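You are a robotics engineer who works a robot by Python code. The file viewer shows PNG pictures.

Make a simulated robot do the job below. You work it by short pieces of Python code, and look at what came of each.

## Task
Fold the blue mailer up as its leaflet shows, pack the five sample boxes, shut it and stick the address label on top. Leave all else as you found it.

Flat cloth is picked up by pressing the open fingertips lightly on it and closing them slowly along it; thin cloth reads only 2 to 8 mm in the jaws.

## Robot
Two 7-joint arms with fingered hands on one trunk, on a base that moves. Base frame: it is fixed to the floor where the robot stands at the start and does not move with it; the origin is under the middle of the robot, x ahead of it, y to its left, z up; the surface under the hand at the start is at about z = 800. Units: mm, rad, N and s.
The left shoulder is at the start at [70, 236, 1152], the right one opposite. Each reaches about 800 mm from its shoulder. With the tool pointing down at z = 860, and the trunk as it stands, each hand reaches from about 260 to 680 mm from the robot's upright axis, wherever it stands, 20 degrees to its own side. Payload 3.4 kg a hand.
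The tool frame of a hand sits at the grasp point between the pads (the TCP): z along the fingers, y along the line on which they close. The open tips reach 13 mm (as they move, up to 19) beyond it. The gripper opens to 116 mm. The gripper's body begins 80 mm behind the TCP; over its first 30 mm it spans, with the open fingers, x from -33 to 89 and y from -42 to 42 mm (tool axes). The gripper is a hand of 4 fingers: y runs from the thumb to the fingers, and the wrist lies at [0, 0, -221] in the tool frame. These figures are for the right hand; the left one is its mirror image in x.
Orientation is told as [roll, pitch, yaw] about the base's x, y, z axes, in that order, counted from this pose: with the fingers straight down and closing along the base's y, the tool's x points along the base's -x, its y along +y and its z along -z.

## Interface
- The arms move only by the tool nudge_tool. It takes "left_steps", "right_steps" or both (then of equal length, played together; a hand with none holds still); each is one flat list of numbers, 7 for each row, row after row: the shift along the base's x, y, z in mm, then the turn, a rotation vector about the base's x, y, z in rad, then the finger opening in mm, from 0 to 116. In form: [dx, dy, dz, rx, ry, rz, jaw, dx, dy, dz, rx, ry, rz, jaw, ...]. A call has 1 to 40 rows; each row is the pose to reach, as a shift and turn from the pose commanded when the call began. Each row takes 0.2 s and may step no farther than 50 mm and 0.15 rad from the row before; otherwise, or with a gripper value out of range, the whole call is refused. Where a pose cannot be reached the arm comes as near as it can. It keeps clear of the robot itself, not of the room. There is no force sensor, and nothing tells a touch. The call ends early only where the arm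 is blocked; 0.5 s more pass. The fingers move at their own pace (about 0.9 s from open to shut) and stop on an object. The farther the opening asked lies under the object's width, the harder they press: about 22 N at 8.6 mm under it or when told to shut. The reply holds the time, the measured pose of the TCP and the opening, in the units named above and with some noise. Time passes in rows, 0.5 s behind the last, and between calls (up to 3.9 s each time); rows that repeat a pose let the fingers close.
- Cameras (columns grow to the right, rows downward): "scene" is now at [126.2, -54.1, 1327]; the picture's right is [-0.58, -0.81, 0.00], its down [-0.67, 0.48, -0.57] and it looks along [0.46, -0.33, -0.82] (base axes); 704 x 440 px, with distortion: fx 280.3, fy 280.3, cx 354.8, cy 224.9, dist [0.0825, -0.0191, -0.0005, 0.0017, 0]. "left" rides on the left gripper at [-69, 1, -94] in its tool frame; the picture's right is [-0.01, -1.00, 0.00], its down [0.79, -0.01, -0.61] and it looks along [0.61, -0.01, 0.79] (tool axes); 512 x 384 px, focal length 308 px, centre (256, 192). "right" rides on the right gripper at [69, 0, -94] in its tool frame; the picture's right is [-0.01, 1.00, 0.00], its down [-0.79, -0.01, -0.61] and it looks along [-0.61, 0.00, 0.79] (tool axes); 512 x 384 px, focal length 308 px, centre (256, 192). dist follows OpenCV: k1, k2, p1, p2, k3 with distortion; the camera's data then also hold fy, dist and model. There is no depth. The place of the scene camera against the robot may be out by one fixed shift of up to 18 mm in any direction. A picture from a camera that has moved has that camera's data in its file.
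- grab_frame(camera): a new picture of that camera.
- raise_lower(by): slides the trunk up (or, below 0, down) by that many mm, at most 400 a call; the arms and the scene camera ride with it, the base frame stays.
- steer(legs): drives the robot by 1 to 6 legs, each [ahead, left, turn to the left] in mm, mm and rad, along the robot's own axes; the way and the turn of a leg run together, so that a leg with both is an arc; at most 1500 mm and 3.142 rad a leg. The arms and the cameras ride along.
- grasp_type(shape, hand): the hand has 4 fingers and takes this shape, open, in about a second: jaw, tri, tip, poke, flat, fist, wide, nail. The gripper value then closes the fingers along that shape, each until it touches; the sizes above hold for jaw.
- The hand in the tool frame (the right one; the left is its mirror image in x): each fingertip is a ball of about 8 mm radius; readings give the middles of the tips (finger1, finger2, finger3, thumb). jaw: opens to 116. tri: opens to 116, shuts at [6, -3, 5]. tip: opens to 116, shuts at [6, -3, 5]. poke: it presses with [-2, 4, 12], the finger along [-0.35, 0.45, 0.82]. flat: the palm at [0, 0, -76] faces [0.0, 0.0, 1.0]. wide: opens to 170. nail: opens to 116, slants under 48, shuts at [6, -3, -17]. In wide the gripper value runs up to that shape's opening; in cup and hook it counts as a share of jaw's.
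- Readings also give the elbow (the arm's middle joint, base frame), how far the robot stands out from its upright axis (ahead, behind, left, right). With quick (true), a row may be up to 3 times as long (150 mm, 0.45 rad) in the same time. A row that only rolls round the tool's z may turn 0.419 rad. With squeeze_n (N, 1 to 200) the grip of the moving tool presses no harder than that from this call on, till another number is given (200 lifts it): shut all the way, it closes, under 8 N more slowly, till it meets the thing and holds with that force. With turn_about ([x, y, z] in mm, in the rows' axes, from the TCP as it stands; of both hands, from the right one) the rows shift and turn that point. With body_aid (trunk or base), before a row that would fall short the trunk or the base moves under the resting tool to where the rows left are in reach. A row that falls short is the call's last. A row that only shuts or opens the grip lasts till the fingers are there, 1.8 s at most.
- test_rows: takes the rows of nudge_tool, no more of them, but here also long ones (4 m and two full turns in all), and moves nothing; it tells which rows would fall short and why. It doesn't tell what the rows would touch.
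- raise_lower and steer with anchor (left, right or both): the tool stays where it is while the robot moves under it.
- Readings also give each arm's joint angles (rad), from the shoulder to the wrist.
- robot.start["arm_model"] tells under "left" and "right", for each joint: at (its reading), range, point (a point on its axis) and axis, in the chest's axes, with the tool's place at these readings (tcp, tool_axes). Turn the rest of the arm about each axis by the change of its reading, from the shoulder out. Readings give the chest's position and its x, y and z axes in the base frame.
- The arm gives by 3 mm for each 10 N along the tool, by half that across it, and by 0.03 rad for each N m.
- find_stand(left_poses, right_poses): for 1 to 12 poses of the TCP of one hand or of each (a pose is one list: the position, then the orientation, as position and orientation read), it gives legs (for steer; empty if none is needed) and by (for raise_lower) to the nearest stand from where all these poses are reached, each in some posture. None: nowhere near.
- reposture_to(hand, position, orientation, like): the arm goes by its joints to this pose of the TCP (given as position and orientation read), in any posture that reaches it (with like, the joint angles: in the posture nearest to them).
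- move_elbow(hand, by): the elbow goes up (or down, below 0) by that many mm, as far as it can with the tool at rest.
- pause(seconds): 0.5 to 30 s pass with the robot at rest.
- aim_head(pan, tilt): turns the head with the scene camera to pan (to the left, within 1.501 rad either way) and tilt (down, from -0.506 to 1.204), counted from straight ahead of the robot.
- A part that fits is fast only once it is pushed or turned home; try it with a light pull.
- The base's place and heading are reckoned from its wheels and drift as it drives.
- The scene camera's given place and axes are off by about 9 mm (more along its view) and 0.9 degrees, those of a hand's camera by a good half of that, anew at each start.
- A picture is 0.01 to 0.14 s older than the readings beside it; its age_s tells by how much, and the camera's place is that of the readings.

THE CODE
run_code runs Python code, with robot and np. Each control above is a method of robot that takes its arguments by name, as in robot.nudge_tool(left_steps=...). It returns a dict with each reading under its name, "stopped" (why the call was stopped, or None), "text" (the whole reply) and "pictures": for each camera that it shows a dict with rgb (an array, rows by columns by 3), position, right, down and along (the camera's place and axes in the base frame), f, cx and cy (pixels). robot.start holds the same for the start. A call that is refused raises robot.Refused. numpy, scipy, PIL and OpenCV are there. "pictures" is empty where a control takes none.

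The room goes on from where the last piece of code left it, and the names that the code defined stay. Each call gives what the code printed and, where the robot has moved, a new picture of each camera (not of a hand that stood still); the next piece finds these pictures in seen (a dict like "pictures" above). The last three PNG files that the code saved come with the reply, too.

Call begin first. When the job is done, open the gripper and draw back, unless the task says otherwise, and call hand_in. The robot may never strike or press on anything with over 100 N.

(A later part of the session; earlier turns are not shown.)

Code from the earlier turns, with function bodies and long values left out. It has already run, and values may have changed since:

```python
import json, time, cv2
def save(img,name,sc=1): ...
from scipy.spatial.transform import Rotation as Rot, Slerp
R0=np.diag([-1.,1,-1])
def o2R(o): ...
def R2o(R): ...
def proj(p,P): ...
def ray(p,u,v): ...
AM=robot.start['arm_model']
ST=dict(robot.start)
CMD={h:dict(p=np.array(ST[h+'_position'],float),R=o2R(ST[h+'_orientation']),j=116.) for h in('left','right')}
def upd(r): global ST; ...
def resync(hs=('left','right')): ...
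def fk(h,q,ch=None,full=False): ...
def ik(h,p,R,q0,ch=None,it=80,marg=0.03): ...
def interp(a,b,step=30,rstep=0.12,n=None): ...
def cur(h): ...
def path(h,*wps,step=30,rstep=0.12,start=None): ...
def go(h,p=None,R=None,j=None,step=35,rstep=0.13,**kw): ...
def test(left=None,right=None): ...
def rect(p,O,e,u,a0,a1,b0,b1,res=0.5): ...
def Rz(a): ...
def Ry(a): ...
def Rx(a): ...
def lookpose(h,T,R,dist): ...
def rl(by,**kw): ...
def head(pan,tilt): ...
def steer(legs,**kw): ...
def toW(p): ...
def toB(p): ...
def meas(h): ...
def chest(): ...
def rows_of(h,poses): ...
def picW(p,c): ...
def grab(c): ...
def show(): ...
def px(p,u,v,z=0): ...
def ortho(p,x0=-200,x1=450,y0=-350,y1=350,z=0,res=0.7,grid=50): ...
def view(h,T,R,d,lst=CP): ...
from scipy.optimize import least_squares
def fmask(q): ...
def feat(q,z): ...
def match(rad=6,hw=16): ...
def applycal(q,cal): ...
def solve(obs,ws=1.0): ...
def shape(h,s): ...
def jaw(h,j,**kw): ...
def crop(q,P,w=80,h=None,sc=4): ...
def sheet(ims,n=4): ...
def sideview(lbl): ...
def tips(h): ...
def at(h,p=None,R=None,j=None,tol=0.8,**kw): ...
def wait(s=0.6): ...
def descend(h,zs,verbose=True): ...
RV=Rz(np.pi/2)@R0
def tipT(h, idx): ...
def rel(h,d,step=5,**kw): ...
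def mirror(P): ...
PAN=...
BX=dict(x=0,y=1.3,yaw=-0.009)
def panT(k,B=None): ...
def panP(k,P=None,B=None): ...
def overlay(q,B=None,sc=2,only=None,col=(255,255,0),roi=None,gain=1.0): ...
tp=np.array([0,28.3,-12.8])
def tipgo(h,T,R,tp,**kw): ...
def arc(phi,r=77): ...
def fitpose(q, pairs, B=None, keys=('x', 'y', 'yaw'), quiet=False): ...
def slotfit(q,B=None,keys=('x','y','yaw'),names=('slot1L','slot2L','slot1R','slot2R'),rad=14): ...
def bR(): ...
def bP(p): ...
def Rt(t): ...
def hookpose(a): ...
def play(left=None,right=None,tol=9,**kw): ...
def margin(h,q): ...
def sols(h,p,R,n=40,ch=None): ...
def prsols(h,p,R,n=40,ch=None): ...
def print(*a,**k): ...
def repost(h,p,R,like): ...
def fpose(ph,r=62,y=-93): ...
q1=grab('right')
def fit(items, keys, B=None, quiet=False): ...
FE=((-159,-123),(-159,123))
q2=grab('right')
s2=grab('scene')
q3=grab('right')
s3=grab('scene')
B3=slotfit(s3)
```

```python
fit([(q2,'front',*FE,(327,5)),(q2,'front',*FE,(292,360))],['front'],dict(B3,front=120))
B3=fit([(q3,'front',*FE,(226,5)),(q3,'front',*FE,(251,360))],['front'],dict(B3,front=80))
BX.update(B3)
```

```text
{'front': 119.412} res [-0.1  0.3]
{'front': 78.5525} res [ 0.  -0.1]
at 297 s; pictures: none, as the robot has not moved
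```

```python
rel('left',[0,0,15],step=14); at('left',bP([22,62,24]),bR()@R0); descend('left',[16,11],False)
play(right=[fpose(a,y=-45) for a in np.arange(66,143,4)])
q2=grab('right')
play(right=[fpose(a,y=-45) for a in np.arange(136,69,-6)])
q3=grab('right'); s3=grab('scene')
B3=slotfit(s3)
def brown(q,rows,c0=0,c1=512):
    g=q['rgb'].astype(float); out=[]
    for r in rows:
        s=(g[max(r-6,0):r+7,:,0]-g[max(r-6,0):r+7,:,2]).mean(0)+8; s[:c0]=0; s[c1:]=0; s=np.maximum(s,0)
        c=np.convolve(s,np.ones(7),'same').argmax(); w=s[max(c-10,0):c+11]; out.append((float((w*np.arange(max(c-10,0),c+11)).sum()/w.sum()),r))
    return out
for q in(q2,q3):
    pp=brown(q,[10,60,120,200],200,345); print(pp)
    B4=fit([(q,'front',*FE,u) for u in pp],['front'],dict(B3,front=100))
BX.update(B4)
save(sheet([q2['rgb'],overlay(q3,sc=1,gain=1.6,only=['front','base'])],2),'a.png',1.4)
```

```text
slot1L 0.63; slot2L 0.59; slot1R 0.95; slot2R 0.21; {'x': -45.2304, 'y': -18.3033, 'yaw': 0.0821} res [-0.3  0.   0.3 -0.1]
[(319.42863698944467, 10), (314.2377560106857, 60), (308.66817620419926, 120), (300.045837231057, 200)]
{'front': 136.6796} res [-0.6 -0.1 -0.1  1. ]
[(216.51718907987868, 10), (219.03511801957399, 60), (224.23607843137256, 120), (230.79664179104483, 200)]
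{'front': 93.2309} res [-0.7  0.5  0.2  0. ]
at 308 s; pictures: scene, right, left, a.png
```

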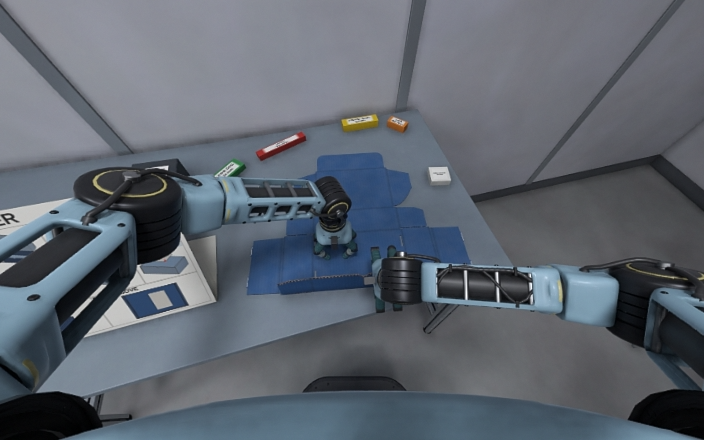

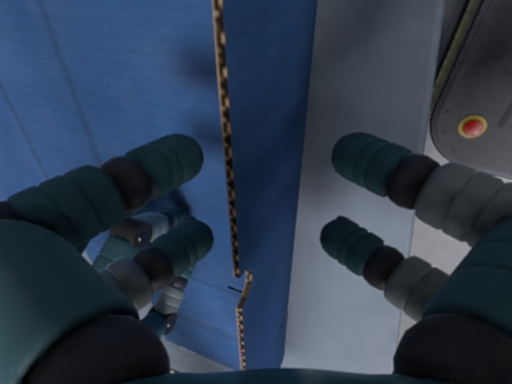

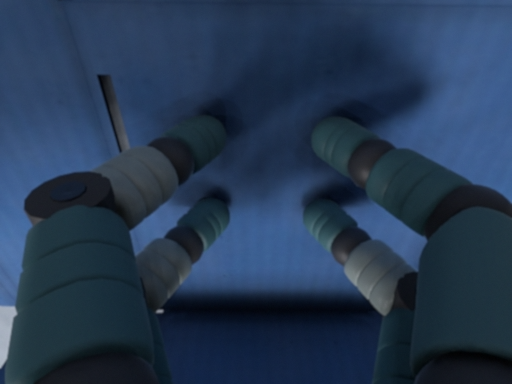

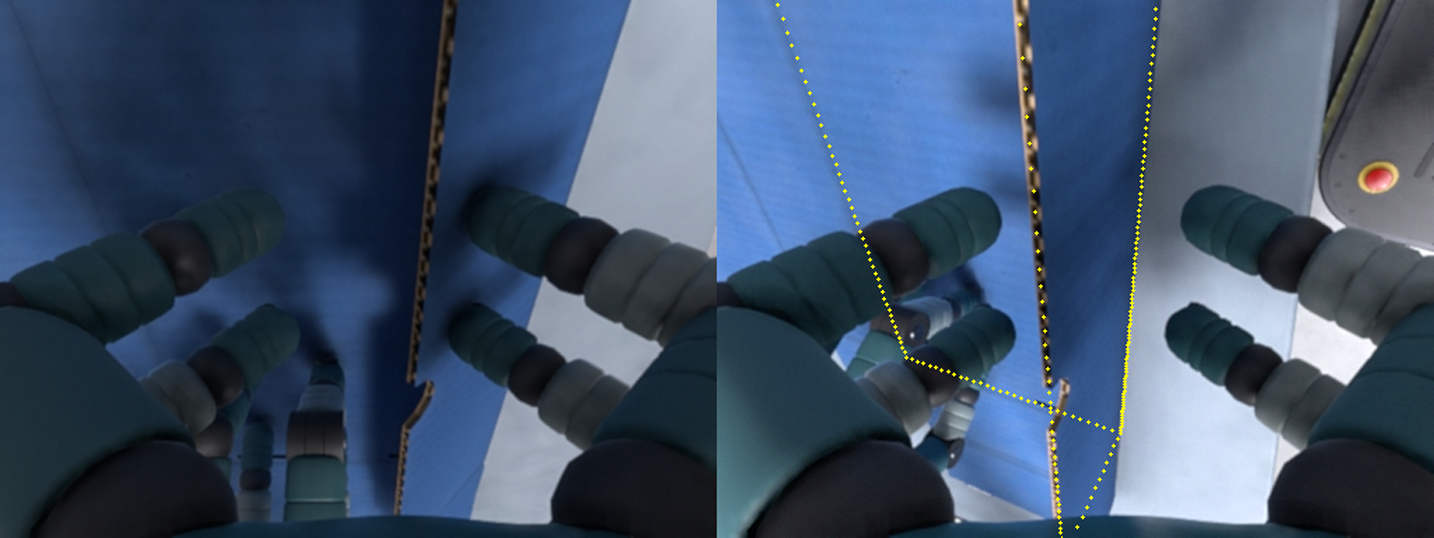

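```python
play(right=path('right',(CMD['right']['p']+[-10,0,70],)))
shape('right','jaw')
rel('left',[0,0,120],step=30)
go('right',[-60,-170,200],Rt(0.0),40)
go('left',[-60,120,200],Rz(0.0)@R0,40)
def tipsof(shape_,j):
    if shape_=='jaw': y,z=j/2+8,5
    elif shape_=='nail': y,z=np.interp(j,[0,25,48,116],[6,21,28,66]),np.interp(j,[0,25,48,116],[-18.5,-17.3,-13,5])
    return np.array([[19,y,z],[-19,y,z],[-19,-y,z],[19,-y,z]],float)
def handS(h,j=40,shape_='jaw',T=None):
    # spheres (x,y,z,r) in the right hand's tool frame, mirrored for the left; with labels
    S=[];L=[]
    if T is None: T=tipsof(shape_,j)
    elif h=='left': T=np.array(T)*[-1,1,1]
    for i,t in enumerate(np.array(T,float)):
        s=1 if i<2 else -1; b=np.array([19 if i in(0,3) else -19,28*s,-83.])
        d=t-b; D=min(np.linalg.norm(d),99.9); u=d/np.linalg.norm(d); a=(48**2-52**2+D*D)/(2*D); hh=np.sqrt(max(48**2-a*a,0))
        w=np.array([0,s,0.]); w=w-u*(w@u); w/=np.linalg.norm(w); k=b+a*u+hh*w
        for f in np.linspace(0,1,7): S.append(np.r_[b+(k-b)*f,9.8]); L.append(f'prox{i}')
        for f in np.linspace(0,1,8)[1:]: S.append(np.r_[k+(t-k)*f,8.8 if f<1 else 8]); L.append(f'dist{i}' if f<0.8 else f'tip{i}')
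    for x in(-21,0,21):
        for y in(-30,-10,10,30):
            for z in(-89,-103,-117): S.append([x,y,z,12.5]); L.append('palm')
    for z in(-125,-140,-155,-170): S.append([0,0,z,35]); L.append('neck')
    S.append([0,0,-190,36]);L.append('neck'); S.append([0,0,-221,52]);L.append('wrist')
    for x,z in((38,-114),(50,-111),(62,-108)): S.append([x,0,z,10]);L.append('camarm')
    S.append([77,0,-104,19]);L.append('cam'); S.append([70,0,-132,8]);L.append('cam')
    for z in(-120,-135): S.append([-40,0,z,14]);L.append('box')
    S=np.array(S,float)
    if h=='left': S[:,0]*=-1
    return S,np.array(L)
def handW(h,p,R,j=40,shape_='jaw',T=None):
    S,L=handS(h,j,shape_,T); return np.c_[S[:,:3]@R.T+p,S[:,3]],L
def drawhand(im,q,h,sc):
    p,R=meas(h); S,L=handW(h,p,R,T=ST[h+'_fingertips'])
    for s in S:
        u,v=(proj(q,s[:3])+0.5)*sc; z=(s[:3]-q['position'])@q['along']
        if z>10: cv2.circle(im,(int(u),int(v)),int(s[3]*q['f']/z*sc),(255,80,80),1)
    return im
wait(); q=grab('scene'); im=cv2.resize(q['rgb'],None,fx=4,fy=4,interpolation=cv2.INTER_CUBIC)
for h in('left','right'): drawhand(im,q,h,4)
save(im[400:1300,600:2200],'a.png'); show()
BX.update(slotfit(q))
```

```text
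left p [-59.8 120.8 198.9] o [-0.004  0.006  0.002] w 39.5 jaw err [ 0.2  0.8 -1.1] [-0.004  0.006  0.002] q [1.539, 0.698, -1.81, 1.887, -1.674, 1.33, -0.363] elb [-196.  387.  499.]
right p [ -61.2 -169.4  199.9] o [-0.005  0.005  1.647] w 39.1 jaw err [-1.2  0.6 -0.1] [-0.005 -0.005 -0.006] q [1.011, 0.801, -1.21, 1.936, 1.187, -1.649, -2.175] elb [-238. -418.  411.]
t 315.9 base [-98.3, -175.5, -0.518] chest [-489.   -4.  511.]
slot1L 0.93; slot2L 0.62; slot1R 0.95; slot2R 0.62; {'x': -39.9228, 'y': -17.3918, 'yaw': 0.0749} res [-0.3 -1.2 -0.1  1.   0.  -1.4  0.3  1.2]
at 316 s; pictures: scene, right, left, a.png
```

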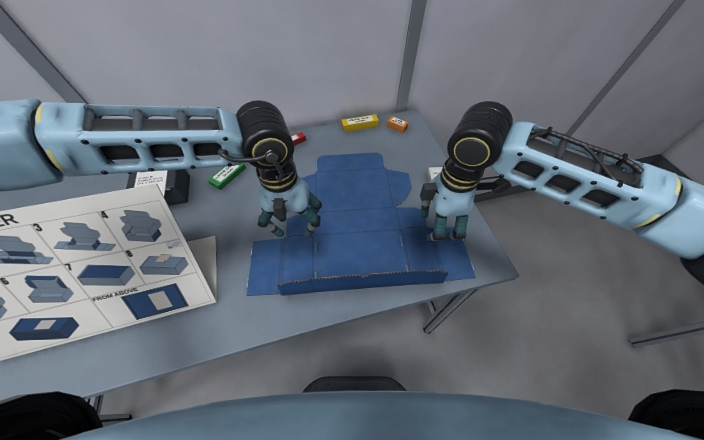

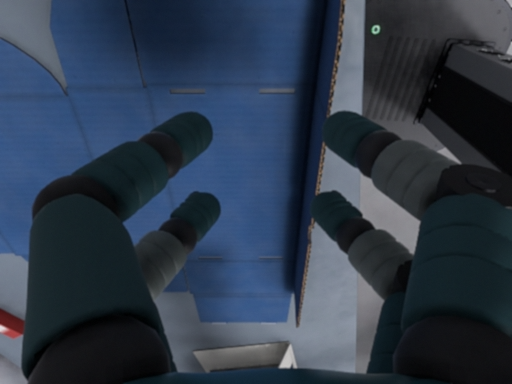

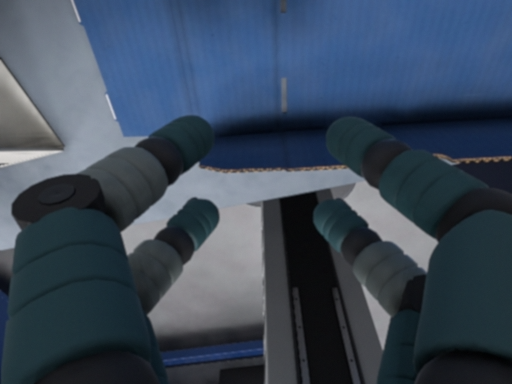

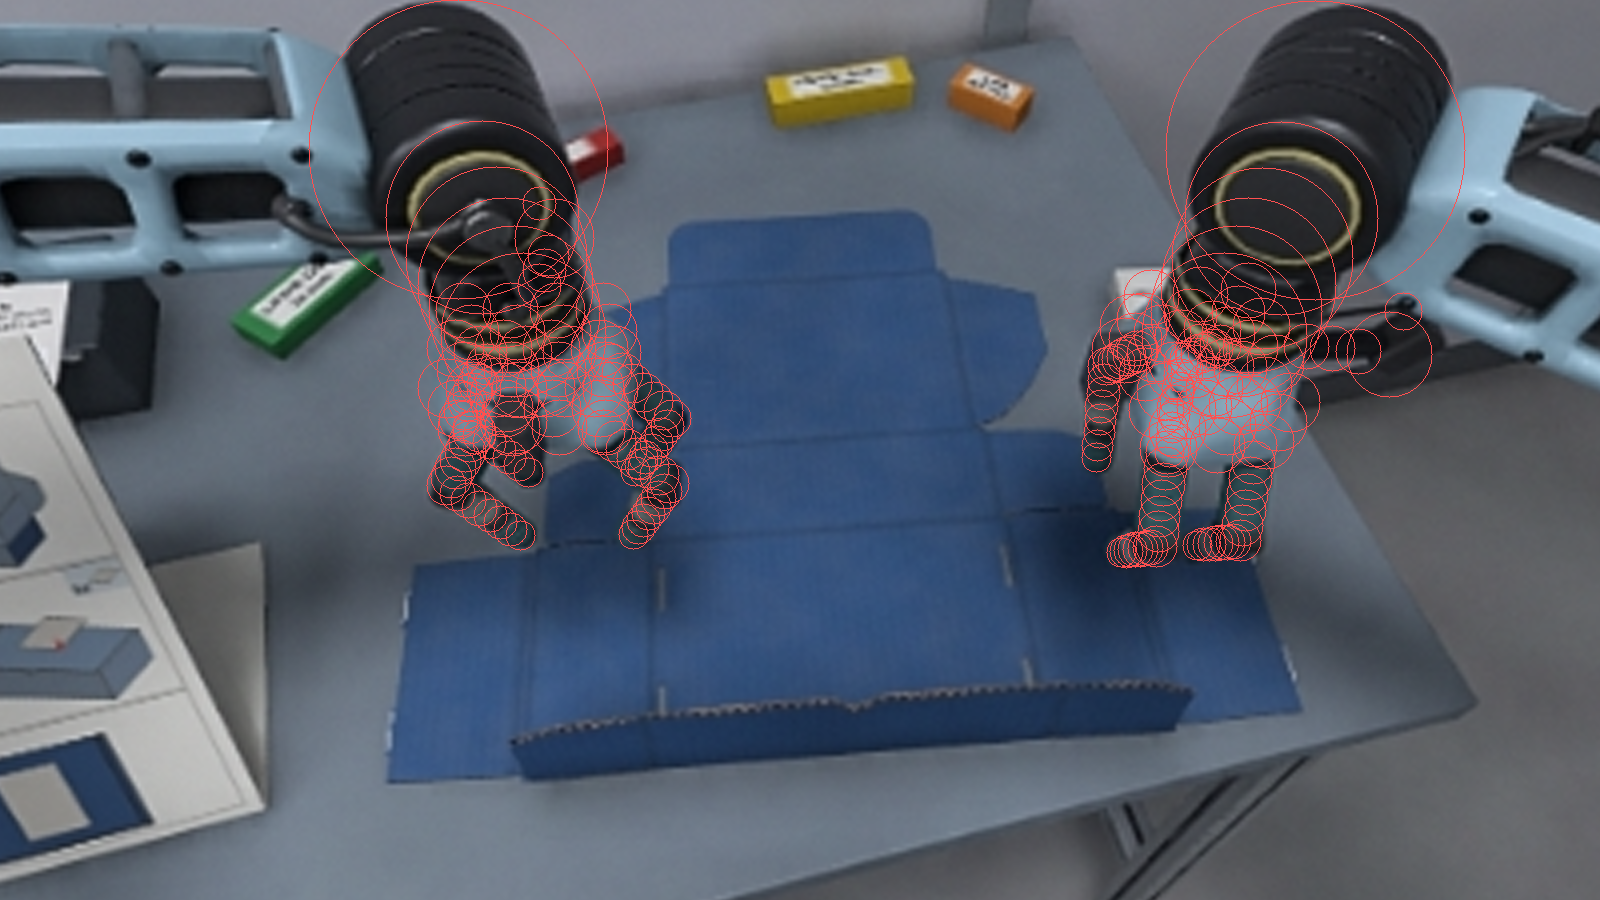

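```python
BX.update(slotfit(q,dict(BX,x=-45,yaw=0.08),names=('slot1L','slot1R')))
from matplotlib.path import Path as MPath
```

```text
slot1L 0.93; slot1R 0.95; {'x': -43.9355, 'y': -17.4733, 'yaw': 0.0718} res [-0.2  0.   0.2 -0. ]
Traceback (most recent call last):
  File "code43", line 3, in <module>
    from matplotlib.path import Path as MPath
ModuleNotFoundError: No module named 'matplotlib'
at 316 s; pictures: none, as the robot has not moved
```

```python
def polydist(P2,poly):
    A=np.array(poly,float); B=np.roll(A,-1,0); d=B-A
    w=P2[:,None,:]-A[None]; t=np.clip((w*d).sum(-1)/(d*d).sum(-1),0,1)
    D=np.linalg.norm(w-t[...,None]*d,axis=-1).min(1)
    y=P2[:,1:2]; cr=((A[:,1]>y)!=(B[:,1]>y))&(P2[:,0:1]<A[:,0]+(y-A[:,1])*d[:,0]/np.where(d[:,1]==0,1e-9,d[:,1]))
    return np.where(cr.sum(1)%2==1,0,D)
PANELS=[k for k in PAN if not k.startswith('slot')]
# leaflet and table in the work frame
lb=np.array([-157,332,0.]); le=np.array([-0.283,0.959,0]); lu=np.array([0.959*0.505,0.283*0.505,0.863])
OBST={'leaflet':(np.c_[le,lu,np.cross(le,lu)],lb,[(0,0),(430,0),(430,305),(0,305)]),
      'table':(np.eye(3),np.array([0,0,-1.]),[(-103,-422),(580,-252),(215,1200),(-465,1035)])}
def clear(S,L,B=None,skip=(),extra=None,n=4):
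    out=[]
    for k in PANELS:
        if k in skip: continue
        R,t=panT(k,B); Q=(S[:,:3]-t)@R; d=np.hypot(polydist(Q[:,:2],PAN[k]),Q[:,2])-S[:,3]-1.4
        i=d.argmin(); out.append((round(float(d[i]),1),k,str(L[i])))
    for k,(R,t,poly) in OBST.items():
        if k in skip: continue
        Q=(S[:,:3]-t)@R; d=np.hypot(polydist(Q[:,:2],poly),Q[:,2])-S[:,3]-1; i=d.argmin(); out.append((round(float(d[i]),1),k,str(L[i])))
    if extra is not None:
        S2,L2=extra; D=np.linalg.norm(S[:,None,:3]-S2[None,:,:3],axis=-1)-S[:,3:4]-S2[None,:,3]; i,j=np.unravel_index(D.argmin(),D.shape)
        out.append((round(float(D[i,j]),1),'other:'+str(L2[j]),str(L[i])))
    return sorted(out)[:n]
def armS(h,q,ch=None):
    pts=fk(h,q,ch,True)[2]; el,wr,sh=pts[3],pts[5],pts[1]
    S=[np.r_[el+(wr-el)*f,42] for f in np.linspace(0.15,0.85,8)]+[np.r_[el,68]]+[np.r_[sh+(el-sh)*f,50] for f in(0.4,0.6,0.8)]
    return np.array(S),np.array(['forearm']*8+['elbow']+['upper']*3)
def frame(z,y=None,x=None):
    z=np.array(z,float); z/=np.linalg.norm(z)
    if y is not None:
        y=np.array(y,float); y=y-z*(y@z); y/=np.linalg.norm(y); x=np.cross(y,z)
    else:
        x=np.array(x,float); x=x-z*(x@z); x/=np.linalg.norm(x); y=np.cross(z,x)
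    return np.c_[x,y,z]
def straddle(B,r=85,y=-112,beta=0.1,gam=0.14,j=16,cam=1):
    Rp,t=panT('back',B); er,ey,n=Rp.T
    z=(np.cos(beta)*ey-np.sin(beta)*er)*np.cos(gam)-n*np.sin(gam)
    R=frame(z,x=cam*(np.cos(beta)*er+np.sin(beta)*ey)); s=np.sign(R[:,1]@-n)
    tipm=Rp@np.array([82+r,y,-9.7])+t
    return (tipm-R@np.array([0,s*(j/2+8),5]),R,j)
for cam in(1,-1):
  for r,y,beta in[(85,-112,0.1),(75,-118,0),(60,-125,-0.1),(90,-108,0.3),(95,-108,0.0),(70,-122,-0.2),(80,-115,-0.15)]:
    for ph in(48,137):
        B=dict(BX,back=ph); p,R,j=straddle(B,r,y,beta,cam=cam); S,L=handW('right',p,R,j); m=np.array([not l.startswith('tip') and not l.startswith('dist') for l in L])
        print(cam,r,y,beta,ph,clear(S[m],L[m],B,n=3))
```

```text
1 85 -112 0.1 48 [(3.4, 'beR', 'palm'), (12.8, 'wingR', 'cam'), (22.6, 'table', 'prox1')]
1 85 -112 0.1 137 [(-5.3, 'sideR', 'prox2'), (-5.0, 'table', 'wrist'), (-1.1, 'innerR', 'palm')]
1 75 -118 0 48 [(-0.0, 'beR', 'palm'), (11.6, 'table', 'prox1'), (24.5, 'wingR', 'prox0')]
1 75 -118 0 137 [(-26.9, 'table', 'wrist'), (-13.5, 'innerR', 'palm'), (-12.9, 'stripR', 'palm')]
1 60 -125 -0.1 48 [(-2.9, 'table', 'prox1'), (2.7, 'beR', 'prox1'), (6.4, 'innerR', 'box')]
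1 60 -125 -0.1 137 [(-52.2, 'table', 'wrist'), (-28.8, 'innerR', 'neck'), (-13.1, 'stripR', 'palm')]
1 90 -108 0.3 48 [(1.1, 'wingR', 'cam'), (17.1, 'beR', 'prox1'), (33.7, 'table', 'prox1')]
1 90 -108 0.3 137 [(1.1, 'wingR', 'cam'), (3.2, 'sideR', 'prox2'), (6.1, 'table', 'prox2')]
1 95 -108 0.0 48 [(1.7, 'beR', 'palm'), (13.0, 'wingR', 'prox0'), (26.5, 'table', 'prox1')]
1 95 -108 0.0 137 [(-13.3, 'table', 'wrist'), (-2.1, 'innerR', 'palm'), (-0.9, 'sideR', 'prox2')]
1 70 -122 -0.2 48 [(-6.0, 'table', 'wrist'), (-1.4, 'beR', 'palm'), (4.5, 'innerR', 'box')]
1 70 -122 -0.2 137 [(-45.7, 'table', 'wrist'), (-34.2, 'innerR', 'neck'), (-13.7, 'stripR', 'palm')]
1 80 -115 -0.15 48 [(-4.1, 'beR', 'palm'), (9.6, 'table', 'wrist'), (16.7, 'innerR', 'box')]
1 80 -115 -0.15 137 [(-46.1, 'table', 'wrist'), (-21.6, 'innerR', 'neck'), (-10.9, 'sideR', 'prox2')]
-1 85 -112 0.1 48 [(3.4, 'beR', 'palm'), (8.0, 'innerR', 'cam'), (10.9, 'table', 'cam')]
-1 85 -112 0.1 137 [(-19.8, 'table', 'cam'), (-17.7, 'innerR', 'cam'), (-6.3, 'stripR', 'cam')]
-1 75 -118 0 48 [(-7.6, 'innerR', 'cam'), (-4.7, 'table', 'cam'), (-2.4, 'stripR', 'cam')]
-1 75 -118 0 137 [(-26.9, 'table', 'wrist'), (-13.5, 'innerR', 'palm'), (-12.9, 'stripR', 'palm')]
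-1 60 -125 -0.1 48 [(-16.6, 'table', 'cam'), (-14.5, 'innerR', 'cam'), (-7.5, 'stripR', 'cam')]
-1 60 -125 -0.1 137 [(-52.2, 'table', 'wrist'), (-28.8, 'innerR', 'neck'), (-13.1, 'stripR', 'palm')]
-1 90 -108 0.3 48 [(1.1, 'wingR', 'palm'), (17.1, 'beR', 'prox3'), (32.2, 'table', 'cam')]
-1 90 -108 0.3 137 [(-3.5, 'innerR', 'cam'), (-0.6, 'table', 'cam'), (1.1, 'wingR', 'palm')]
-1 95 -108 0.0 48 [(1.7, 'beR', 'palm'), (7.3, 'innerR', 'cam'), (7.4, 'stripR', 'cam')]
-1 95 -108 0.0 137 [(-19.2, 'table', 'cam'), (-17.1, 'innerR', 'cam'), (-16.1, 'stripR', 'cam')]
-1 70 -122 -0.2 48 [(-17.1, 'table', 'cam'), (-15.0, 'innerR', 'cam'), (-15.0, 'stripR', 'cam')]
-1 70 -122 -0.2 137 [(-45.7, 'table', 'wrist'), (-34.2, 'innerR', 'neck'), (-13.7, 'stripR', 'palm')]
-1 80 -115 -0.15 48 [(-15.0, 'stripR', 'cam'), (-14.2, 'innerR', 'cam'), (-13.7, 'sideR', 'cam')]
-1 80 -115 -0.15 137 [(-46.1, 'table', 'wrist'), (-21.6, 'innerR', 'neck'), (-10.9, 'sideR', 'prox0')]
at 316 s; pictures: none, as the robot has not moved
```

```python
def ikn(h,p,R,q0,ch=None,it=25):
    # ik that also keeps away from the joint ends
    q=np.array(q0,float); lim=np.array(AM[h]['range'])
    for k in range(it):
        pp,RR,pts,axs=fk(h,q,ch,True)
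        e=np.r_[(p-pp)/300,Rot.from_matrix(R@RR.T).as_rotvec()]
        J=np.vstack([np.cross(axs,pp-pts).T/300,axs.T]); Ji=J.T@np.linalg.inv(J@J.T+2e-4*np.eye(6))
        g=np.maximum(0.5-(q-lim[:,0]),0)-np.maximum(0.5-(lim[:,1]-q),0)
        dq=Ji@e+(0.3*(np.eye(7)-Ji@J)@g if k<4 else 0)
        n=np.abs(dq).max()
        if n>0.3: dq*=0.3/n
        q=np.clip(q+dq,lim[:,0],lim[:,1])
        if k>=4 and np.linalg.norm(e)<1e-3: break
    return q,np.linalg.norm(e)
def follow(h,poses,q0,ch=None):
    q=np.array(q0,float); Q=[]; m=9
    for w in poses:
        q,e=ikn(h,w[0],w[1],q,ch); Q.append(q)
        m=min(m,margin(h,q).min() if e<4e-3 else -e)
    return m,np.array(Q)
def bestpost(h,poses,ch=None,n=25,top=2):
    out=[]
    for q in sols(h,poses[0][0],poses[0][1],n,ch):
        m,Q=follow(h,poses,q,ch); out.append((m,Q))
    out.sort(key=lambda o:-o[0]); return out[:top]
def chs(d): c,R=chest(); return (c+np.array(d,float),R)
def bpose(ph,B=None,j=16):
    B=dict(B or BX,back=ph); f=lambda v:np.interp(ph,[50,100,140],v)
    return straddle(B,f([94,98,101]),-113,f([0.2,0.22,0.25]),f([0.14,0.05,-0.04]),j)
for ph in(45,70,100,120,140):
    p,R,j=bpose(ph); S,L=handW('right',p,R,j); m=np.array([not l.startswith('tip') and not l.startswith('dist') for l in L])
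    print(ph,clear(S[m],L[m],dict(BX,back=ph),n=3))
traj=[bpose(a) for a in np.arange(-15,141,15)]
traj=[(np.array([p[0],p[1],max(p[2],80)]),R,j) for p,R,j in traj]
t0=time.time()
for d in[(0,0,0),(0,0,-100),(80,0,0),(80,0,-100),(60,-60,-80)]:
    print(d)
    for m,Q in bestpost('right',traj,chs(d)): print('  ',round(m,2),Q[0].round(2),Q[-1].round(2),fk('right',Q[-1],chs(d),True)[2][3].round())
print(time.time()-t0)
```

```text
45 [(7.1, 'wingR', 'cam'), (16.3, 'beR', 'prox1'), (28.6, 'table', 'prox1')]
70 [(4.4, 'wingR', 'cam'), (19.2, 'beR', 'prox1'), (41.0, 'back', 'prox1')]
100 [(0.8, 'wingR', 'cam'), (23.6, 'beR', 'prox1'), (41.4, 'lid', 'prox0')]
120 [(-2.1, 'wingR', 'cam'), (26.8, 'beR', 'palm'), (41.5, 'feR', 'prox3')]
140 [(-4.2, 'wingR', 'cam'), (11.2, 'sideR', 'prox2'), (14.1, 'table', 'prox2')]
(0, 0, 0)
(0, 0, -100)
(80, 0, 0)
(80, 0, -100)
(60, -60, -80)
8.482357501983643
at 316 s; pictures: none, as the robot has not moved
```

```python
def chx(x,y,hd,z): return (np.array([x,y,z],float),Rz(hd))
def bpose(ph,B=None,j=16):
    B=dict(B or BX,back=ph); f=lambda v:np.interp(ph,[50,100,140],v)
    return straddle(B,f([94,96,100]),-114,f([0.2,0.17,0.17]),f([0.14,0.05,-0.06]),j)
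for ph in(45,70,100,120,140):
    p,R,j=bpose(ph); S,L=handW('right',p,R,j); m=np.array([not l.startswith('tip') and not l.startswith('dist') for l in L])
    print(ph,clear(S[m],L[m],dict(BX,back=ph),n=3))
traj=[bpose(a) for a in np.arange(-15,141,15)]
traj=[(np.array([p[0],p[1],max(p[2],80)]),R,j) for p,R,j in traj]
for d in[(-380,-70,0.2,430),(-380,-120,0.3,430),(-400,-150,0.3,380),(-420,-200,0.45,400)]:
    print(d)
    for m,Q in bestpost('right',traj,chx(*d),top=3): print('  ',round(m,2),Q[0].round(2),Q[-1].round(2),fk('right',Q[-1],chx(*d),True)[2][3].round())
```

```text
45 [(7.7, 'wingR', 'cam'), (16.6, 'beR', 'prox1'), (28.6, 'table', 'prox1')]
70 [(6.6, 'wingR', 'cam'), (18.2, 'beR', 'prox1'), (41.4, 'back', 'prox1')]
100 [(5.8, 'wingR', 'cam'), (18.3, 'beR', 'palm'), (41.9, 'back', 'prox1')]
120 [(4.7, 'wingR', 'cam'), (20.5, 'beR', 'palm'), (38.3, 'sideR', 'prox2')]
140 [(4.8, 'wingR', 'cam'), (8.9, 'sideR', 'prox2'), (11.8, 'table', 'prox2')]
(-380, -70, 0.2, 430)
   0.23 [ 0.79  0.33 -0.54  0.31  2.05 -1.78  1.29] [-0.44  0.52 -0.    1.82  1.97 -1.21 -0.96] [-312. -435.  204.]
   0.16 [ 1.05  0.36 -2.32  0.31 -2.57 -1.72  1.08] [ 1.14  1.19 -2.21  1.82 -2.69 -0.82 -2.06] [-117. -507.  364.]
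   0.16 [ 1.04  0.37 -2.22  0.31 -2.67 -1.71  1.09] [ 1.14  1.19 -2.21  1.82 -2.69 -0.82 -2.06] [-117. -507.  364.]
(-380, -120, 0.3, 430)
   0.41 [ 0.56  0.45 -0.48  0.72  2.14 -1.59  1.45] [-0.51  0.45  0.01  1.9   1.91 -1.1  -0.95] [-302. -467.  202.]
   0.34 [ 0.67  0.57 -0.91  0.72  2.52 -1.5   1.35] [-0.49  0.73 -0.18  1.9   2.19 -0.88 -1.08] [-262. -515.  234.]
   0.19 [ 1.18  0.54 -2.35  0.72 -2.54 -1.49  0.96] [ 1.03  1.21 -2.12  1.9  -2.55 -0.72 -2.21] [ -83. -532.  356.]
(-400, -150, 0.3, 380)
   0.37 [ 0.57  0.33 -0.2   0.85  1.87 -1.63  1.65] [-0.42  0.29  0.07  2.03  1.69 -1.2  -0.69] [-320. -455.  130.]
   0.19 [ 1.33  0.56 -2.35  0.85 -2.56 -1.41  1.04] [ 1.19  1.24 -2.12  2.03 -2.55 -0.58 -2.1 ] [ -98. -564.  325.]
   -0.17 [ 1.36 -0.07  2.44  0.85 -1.06 -1.96  0.91] [ 1.61 -0.4   2.57  2.03 -0.97 -2.01 -2.37] [ -47. -189.  368.]
(-420, -200, 0.45, 400)
   0.24 [ 1.24  0.63 -2.26  0.8  -2.55 -1.37  1.03] [ 0.96  1.24 -1.94  1.98 -2.37 -0.57 -2.28] [ -70. -569.  328.]
   0.2 [ 1.19  0.65 -2.13  0.8  -2.66 -1.35  1.06] [ 0.96  1.24 -1.94  1.98 -2.37 -0.57 -2.28] [ -70. -569.  328.]
   -0.15 [ 1.29  0.01  2.41  0.8  -0.95 -1.92  0.93] [ 1.53 -0.4   2.57  1.98 -0.78 -2.01 -2.29] [ -67. -187.  366.]
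at 316 s; pictures: none, as the robot has not moved
```

```python
def basepose():
    x,y,hd=ST['robot x, y, heading']; p=toW([x,y,800]); return p[0],p[1],hd+0.52
def driveto(X,Y,H,**kw):
    x,y,h=basepose(); d=Rz(-h)@np.array([X-x,Y-y,0]); legs=[]
    if np.hypot(*d[:2])>3: legs.append([float(d[0]),float(d[1]),0.])
    if abs(H-h)>0.01: legs.append([0.,0.,float(H-h)])
    steer(legs,**kw); print('base',np.round(basepose(),3))
print(basepose())
play(left=path('left',([-60,120,260],)),right=path('right',([-60,-170,260],)))
driveto(-383,-120,0.3)
rl(-80)
head(-0.2,1.05)
show()
go('left',[0,60,260],Rz(0.3)@Ry(0.55)@R0,116); wait()
ql=grab('left'); save(ql['rgb'][::-1,::-1].copy(),'a.png',2)
qs=grab('scene'); B2=slotfit(qs,names=('slot1L','slot1R'))
save(overlay(qs,B2,sc=2,gain=1.3),'b.png')
```

```text
(np.float64(-489.7412114143892), np.float64(-5.020783202428102), 0.0020000000000000018)
base [-391.161 -118.428    0.295]
left p [-11.7 128.5 179.3] o [-0.     0.004  0.302] w 39.6 jaw err [-0.1 -0.4 -0.8] [-0.001  0.002 -0.   ] q [1.662, 0.719, -1.759, 1.923, -1.552, 1.428, -0.372] elb [-224.  346.  446.]
right p [  73.8 -149.8  179.9] o [-0.005  0.003  1.949] w 39.3 jaw err [-0.3  0.3 -1.7] [0. 0. 0.] q [1.105, 0.799, -1.127, 1.976, 1.302, -1.778, -2.147] elb [ -16. -439.  345.]
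t 322.5 base [-69.1, -322.8, -0.225] chest [-385. -119.  429.]
slot1L 0.95; slot1R 0.95; {'x': -45.1125, 'y': -14.6514, 'yaw': 0.08} res [-0.1 -0.   0.1 -0. ]
at 325 s; pictures: scene, right, left, a.png, b.png
```

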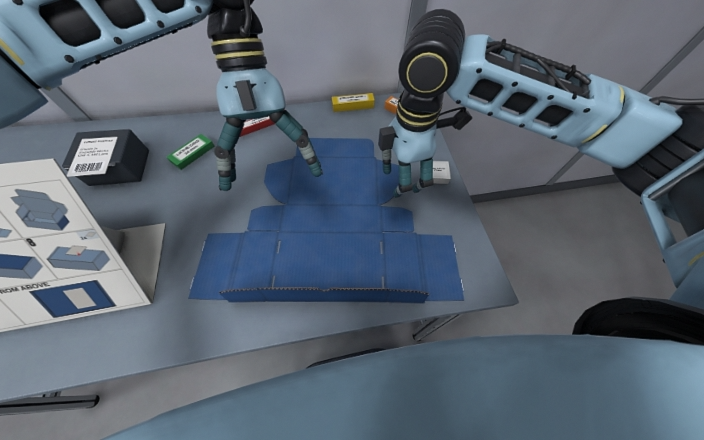

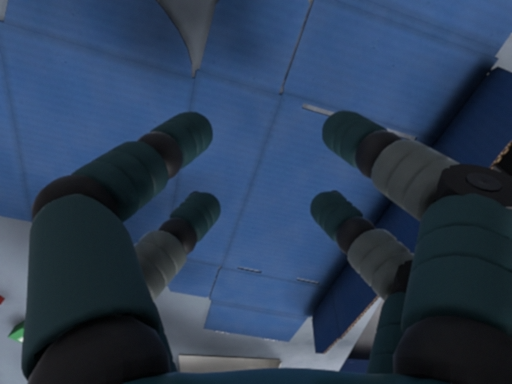

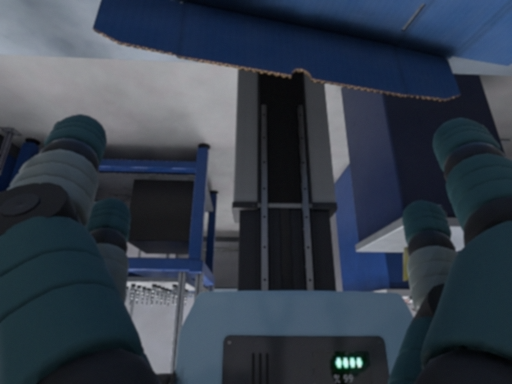

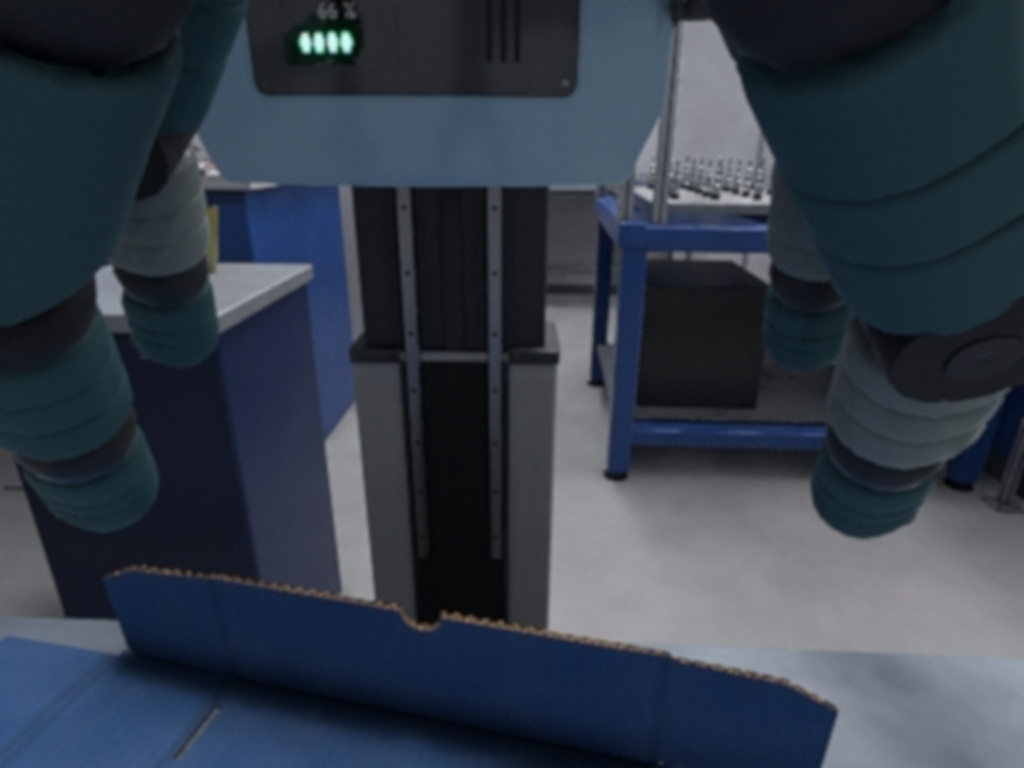

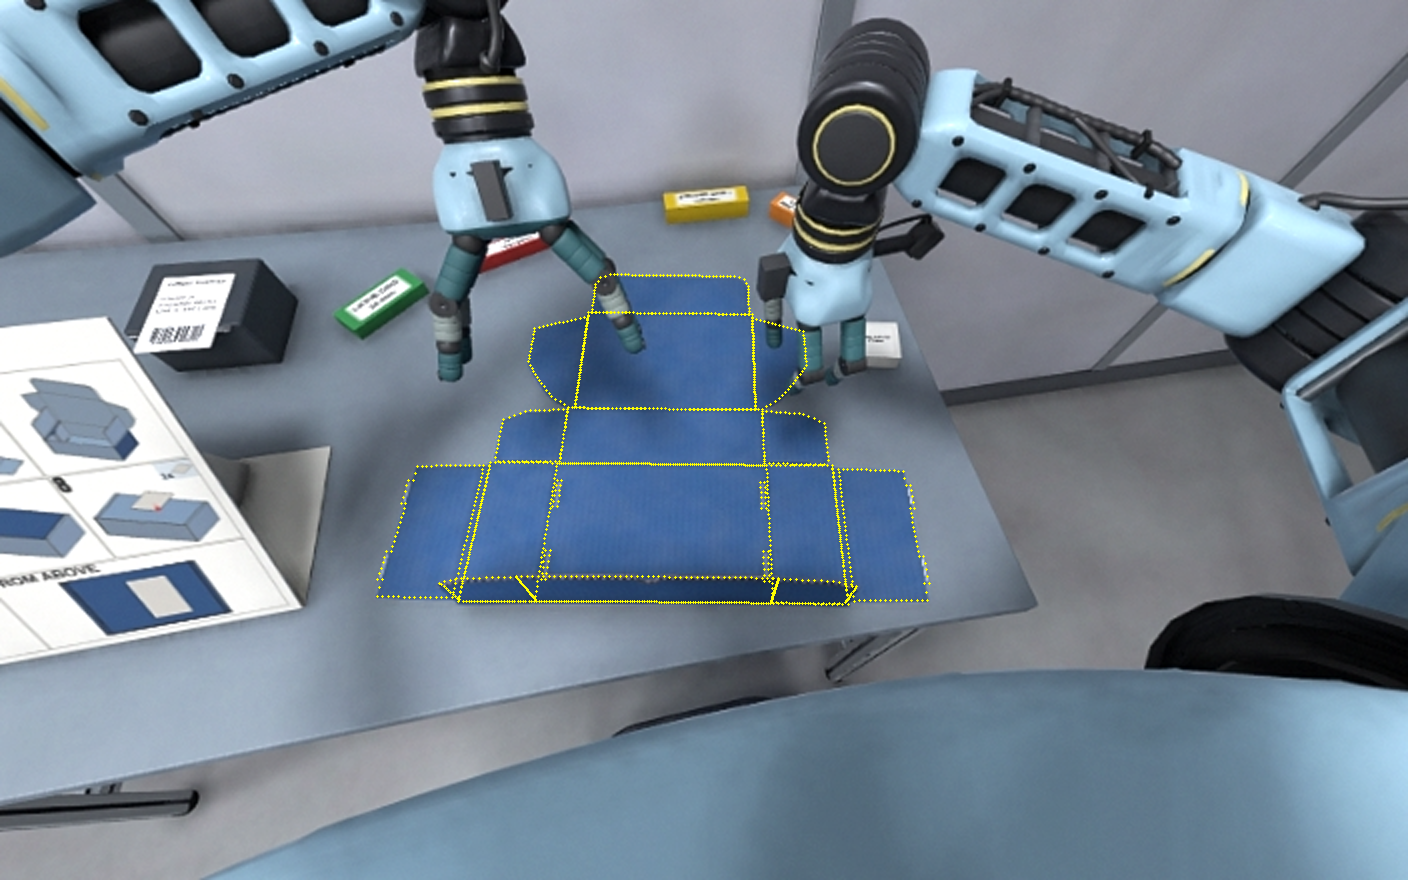

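```python
BX.update(B2)
go('left',[-30,100,220],Rz(0.8)@R0,40)
pre=straddle(dict(BX,back=0,pitch=0,z=130),94,-114-110,0.2,0.3,40)
print(pre[0],R2o(pre[1]))
S=prsols('right',pre[0],pre[1],25)
print(test(right=path('right',([70,-240,190],),pre))[:300])
print(follow('right',path('right',([70,-240,190],),pre),ST['right_joint angles'])[1][-1])
```

```text
[ 147.259 -220.508  148.527] [-1.271  0.    -2.862]
[ 1.12  1.07 -1.63  1.15 -0.23  1.34 -2.03] m 0.67 elbow [ -51. -498.  360.] wrist [ 206. -424.  214.]
[ 0.86  1.05 -1.22  1.15 -0.45  1.37 -1.92] m 0.63 elbow [ -64. -499.  334.] wrist [ 206. -424.  214.]
[ 0.46  0.84 -0.43  1.15 -0.95  1.56 -1.7 ] m 0.45 elbow [ -89. -476.  269.] wrist [ 206. -424.  214.]
[ 0.72  1.02 -0.98  1.15  2.56 -1.41  1.29] m 0.3 elbow [ -72. -497.  317.] wrist [ 206. -424.  214.]
[ 0.4   0.5   0.12  1.15 -1.46  1.85 -1.59] m 0.16 elbow [ -99. -415.  220.] wrist [ 206. -424.  214.]
[ 0.4   0.5   0.12  1.15  1.68 -1.85  1.55] m 0.15 elbow [ -99. -414.  220.] wrist [ 206. -424.  214.]
[ 1.02  1.07 -1.47  1.15  2.83 -1.35  1.15] m 0.03 elbow [ -56. -499.  350.] wrist [ 206. -424.  214.]
[ 1.64  0.91 -2.53  1.15 -2.82 -1.35  0.81] m 0.03 elbow [ -17. -466.  418.] wrist [ 206. -424.  214.]
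[ 1.64  0.16  2.54  1.15  1.55  1.91 -2.73] m 0.03 elbow [  23. -299.  423.] wrist [ 206. -424.  214.]
right hand would fall short: row 10, 11, 12, 13, 14, 15, 16, 17, 18, 19, 20 (row 10: joint 7 at its end (1 is at the shoulder); short by 4.0 mm and 0.07 rad; another posture of the arm reaches the last pose; with body_aid the robot looks for a place from which the rows are in reach)
right fingertips
[ 0.412  0.426  0.212  1.149  1.575 -1.919 -3.002]
at 327 s; pictures: scene, left
```

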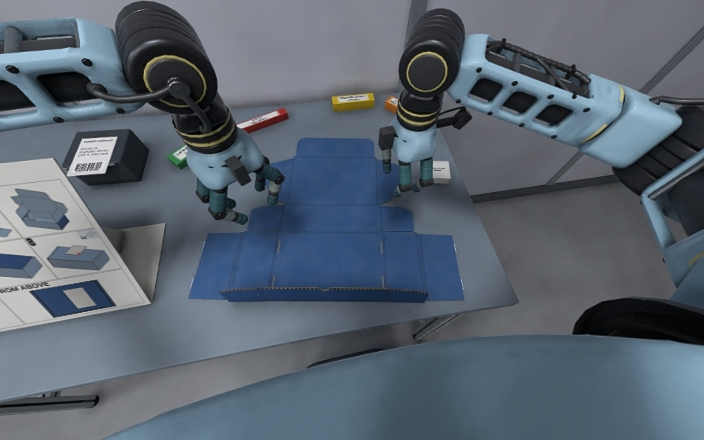

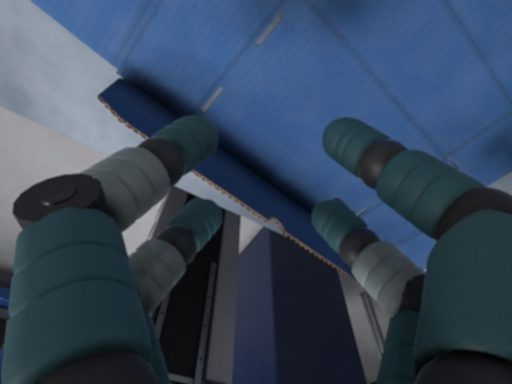

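```python
go('right',[70,-230,240])
go('right',None,Rz(0.4)@R0); go('right',None,Rz(-1.2)@R0)
pre=straddle(dict(BX,back=0,pitch=0,z=200),60,-114-110,0.2,0.4,40)
q,e=ikn('right',pre[0],pre[1],[0.56,0.7,-0.6,1.1,2.2,-1.5,1.45]); print(q,e)
repost('right',pre[0],pre[1],q); show()
go('left',bP([-78,0,130]),bR()@RV,40); wait()
ql=grab('left'); save(overlay(ql,gain=1.3),'a.png')
```

```text
[ 0.374  1.118 -0.414  1.574  2.316 -1.387  1.647] 3.435673239131387e-06
left p [-29.9  98.2 215.9] o [-0.001  0.001  0.798] w 39.5 jaw err [ 0.1 -1.8 -4.1] [-0.001 -0.    -0.002] q [1.787, 0.682, -1.766, 2.009, -1.443, 1.447, 0.232] elb [-219.  336.  471.]
right p [ 112.8 -219.5  217.6] o [-1.172 -0.003 -2.858] w 39.2 jaw err [0. 0. 0.] [0. 0. 0.] q [0.367, 1.127, -0.415, 1.583, 2.325, -1.382, 1.642] elb [-114. -532.  320.]
t 336.6 base [-69.1, -322.8, -0.225] chest [-385. -118.  429.]
at 339 s; pictures: scene, right, left, a.png
```

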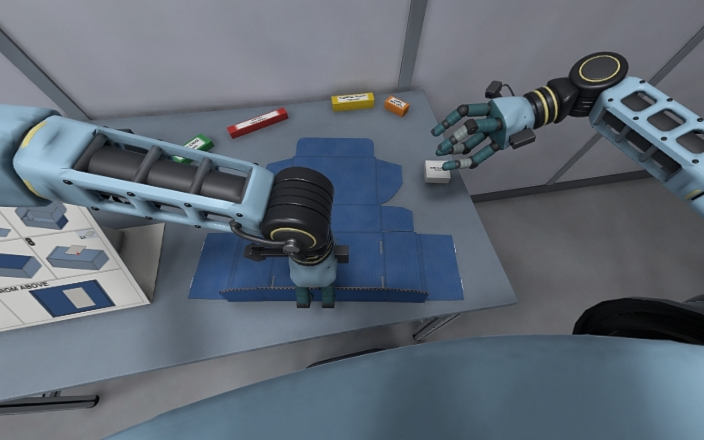

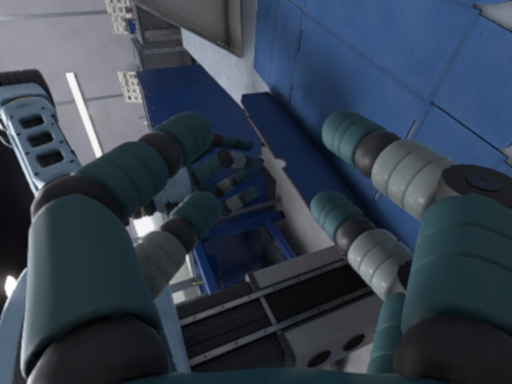

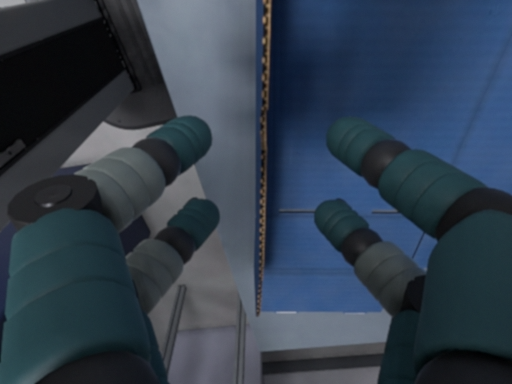

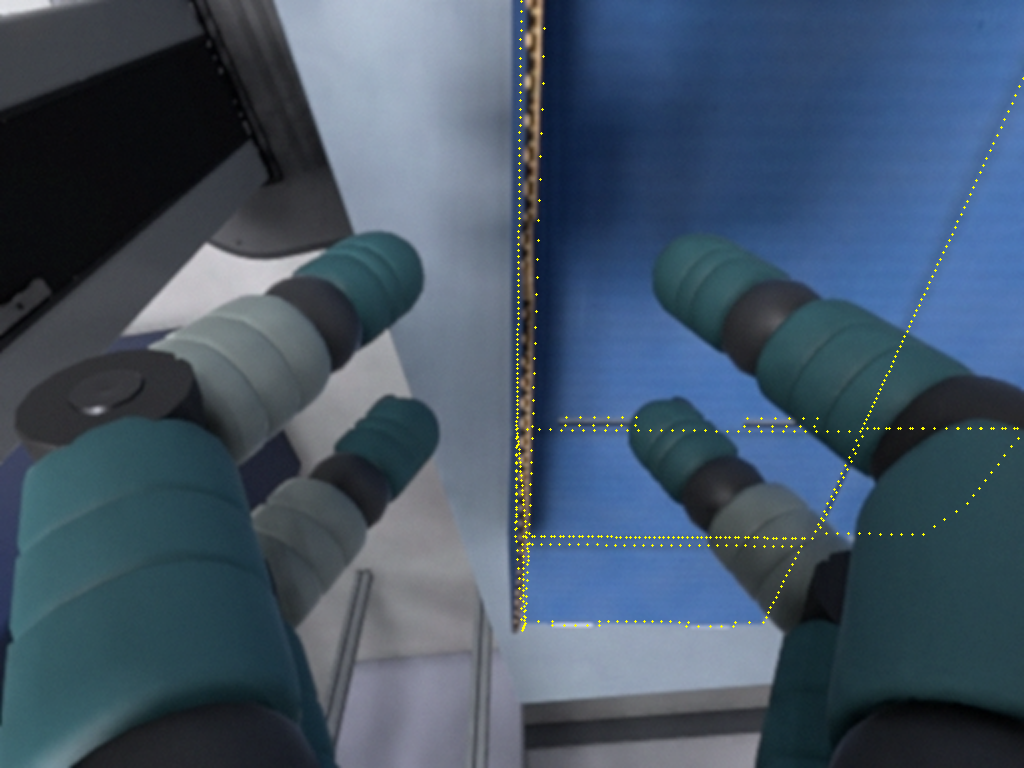

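```python
BX['front']=92
G0=panP('front',[(-82-54,0,0)])[0]+[0,0,5]
piv=bP([392,0,0])
def liftpose(a,j=0):
    Rr=bR()@Ry(a)@bR().T
    return (piv+Rr@(G0-piv),bR()@Ry(a*0.7)@RV,j)
print(test(left=path('left',(G0,))+[liftpose(a) for a in np.linspace(0,0.32,8)])[:200])
at('left',G0,step=20)
jaw('left',0,squeeze_n=15); show()
play(left=[liftpose(a) for a in np.linspace(0,0.32,14)]); wait()
show(); qs=grab('scene'); qr=grab('right')
BL_=dict(BX,pitch=np.degrees(0.32),z=392*np.sin(0.32)+1.5); c=bP([392-392*np.cos(0.32),0,0]); BL_.update(x=c[0],y=c[1])
save(overlay(qs,BL_,sc=2,gain=1.3),'a.png'); save(overlay(qr,BL_,sc=2,gain=1.3),'b.png')
```

```text
every row is in reach
left fingertips at the last pose, as now bent (base frame): [[231.0, -360.0, 1005.0], [215.0, -395.0, 1005.0], [264.0, -418.0, 993.0], [281.0, -383.0, 993.0]]
left p [-124.9  -21.9   59.6] o [0.004 0.003 1.645] w 0.1 jaw err [ 0.  -0.8 -0.9] [-0.003  0.004 -0.006] q [1.518, 0.3, -2.021, 2.114, -1.869, 1.201, 1.656] elb [-153.  260.  396.]
right p [ 111.8 -220.5  218.3] o [-1.172 -0.003 -2.858] w 39.2 jaw err [-0.9 -1.   0.7] [0. 0. 0.] q [0.372, 1.131, -0.417, 1.59, 2.328, -1.381, 1.651] elb [-116. -533.  316.]
t 343.4 base [-69.1, -322.8, -0.225] chest [-384. -119.  426.]
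left p [-81.8 -20.4 206.5] o [0.22  0.002 1.645] w 0.1 jaw err [ 0.4 -2.8  0.6] [-0.002 -0.004 -0.006] q [1.703, 0.326, -1.7, 1.906, -1.265, 1.499, 1.321] elb [-154.  263.  458.]
right p [ 111.8 -220.5  218.2] o [-1.172 -0.003 -2.858] w 39.2 jaw err [-1.  -1.   0.6] [0. 0. 0.] q [0.372, 1.133, -0.415, 1.592, 2.328, -1.381, 1.651] elb [-116. -533.  316.]
t 347.5 base [-69.1, -322.8, -0.225] chest [-384. -119.  426.]
at 347 s; pictures: scene, left, a.png, b.png
```

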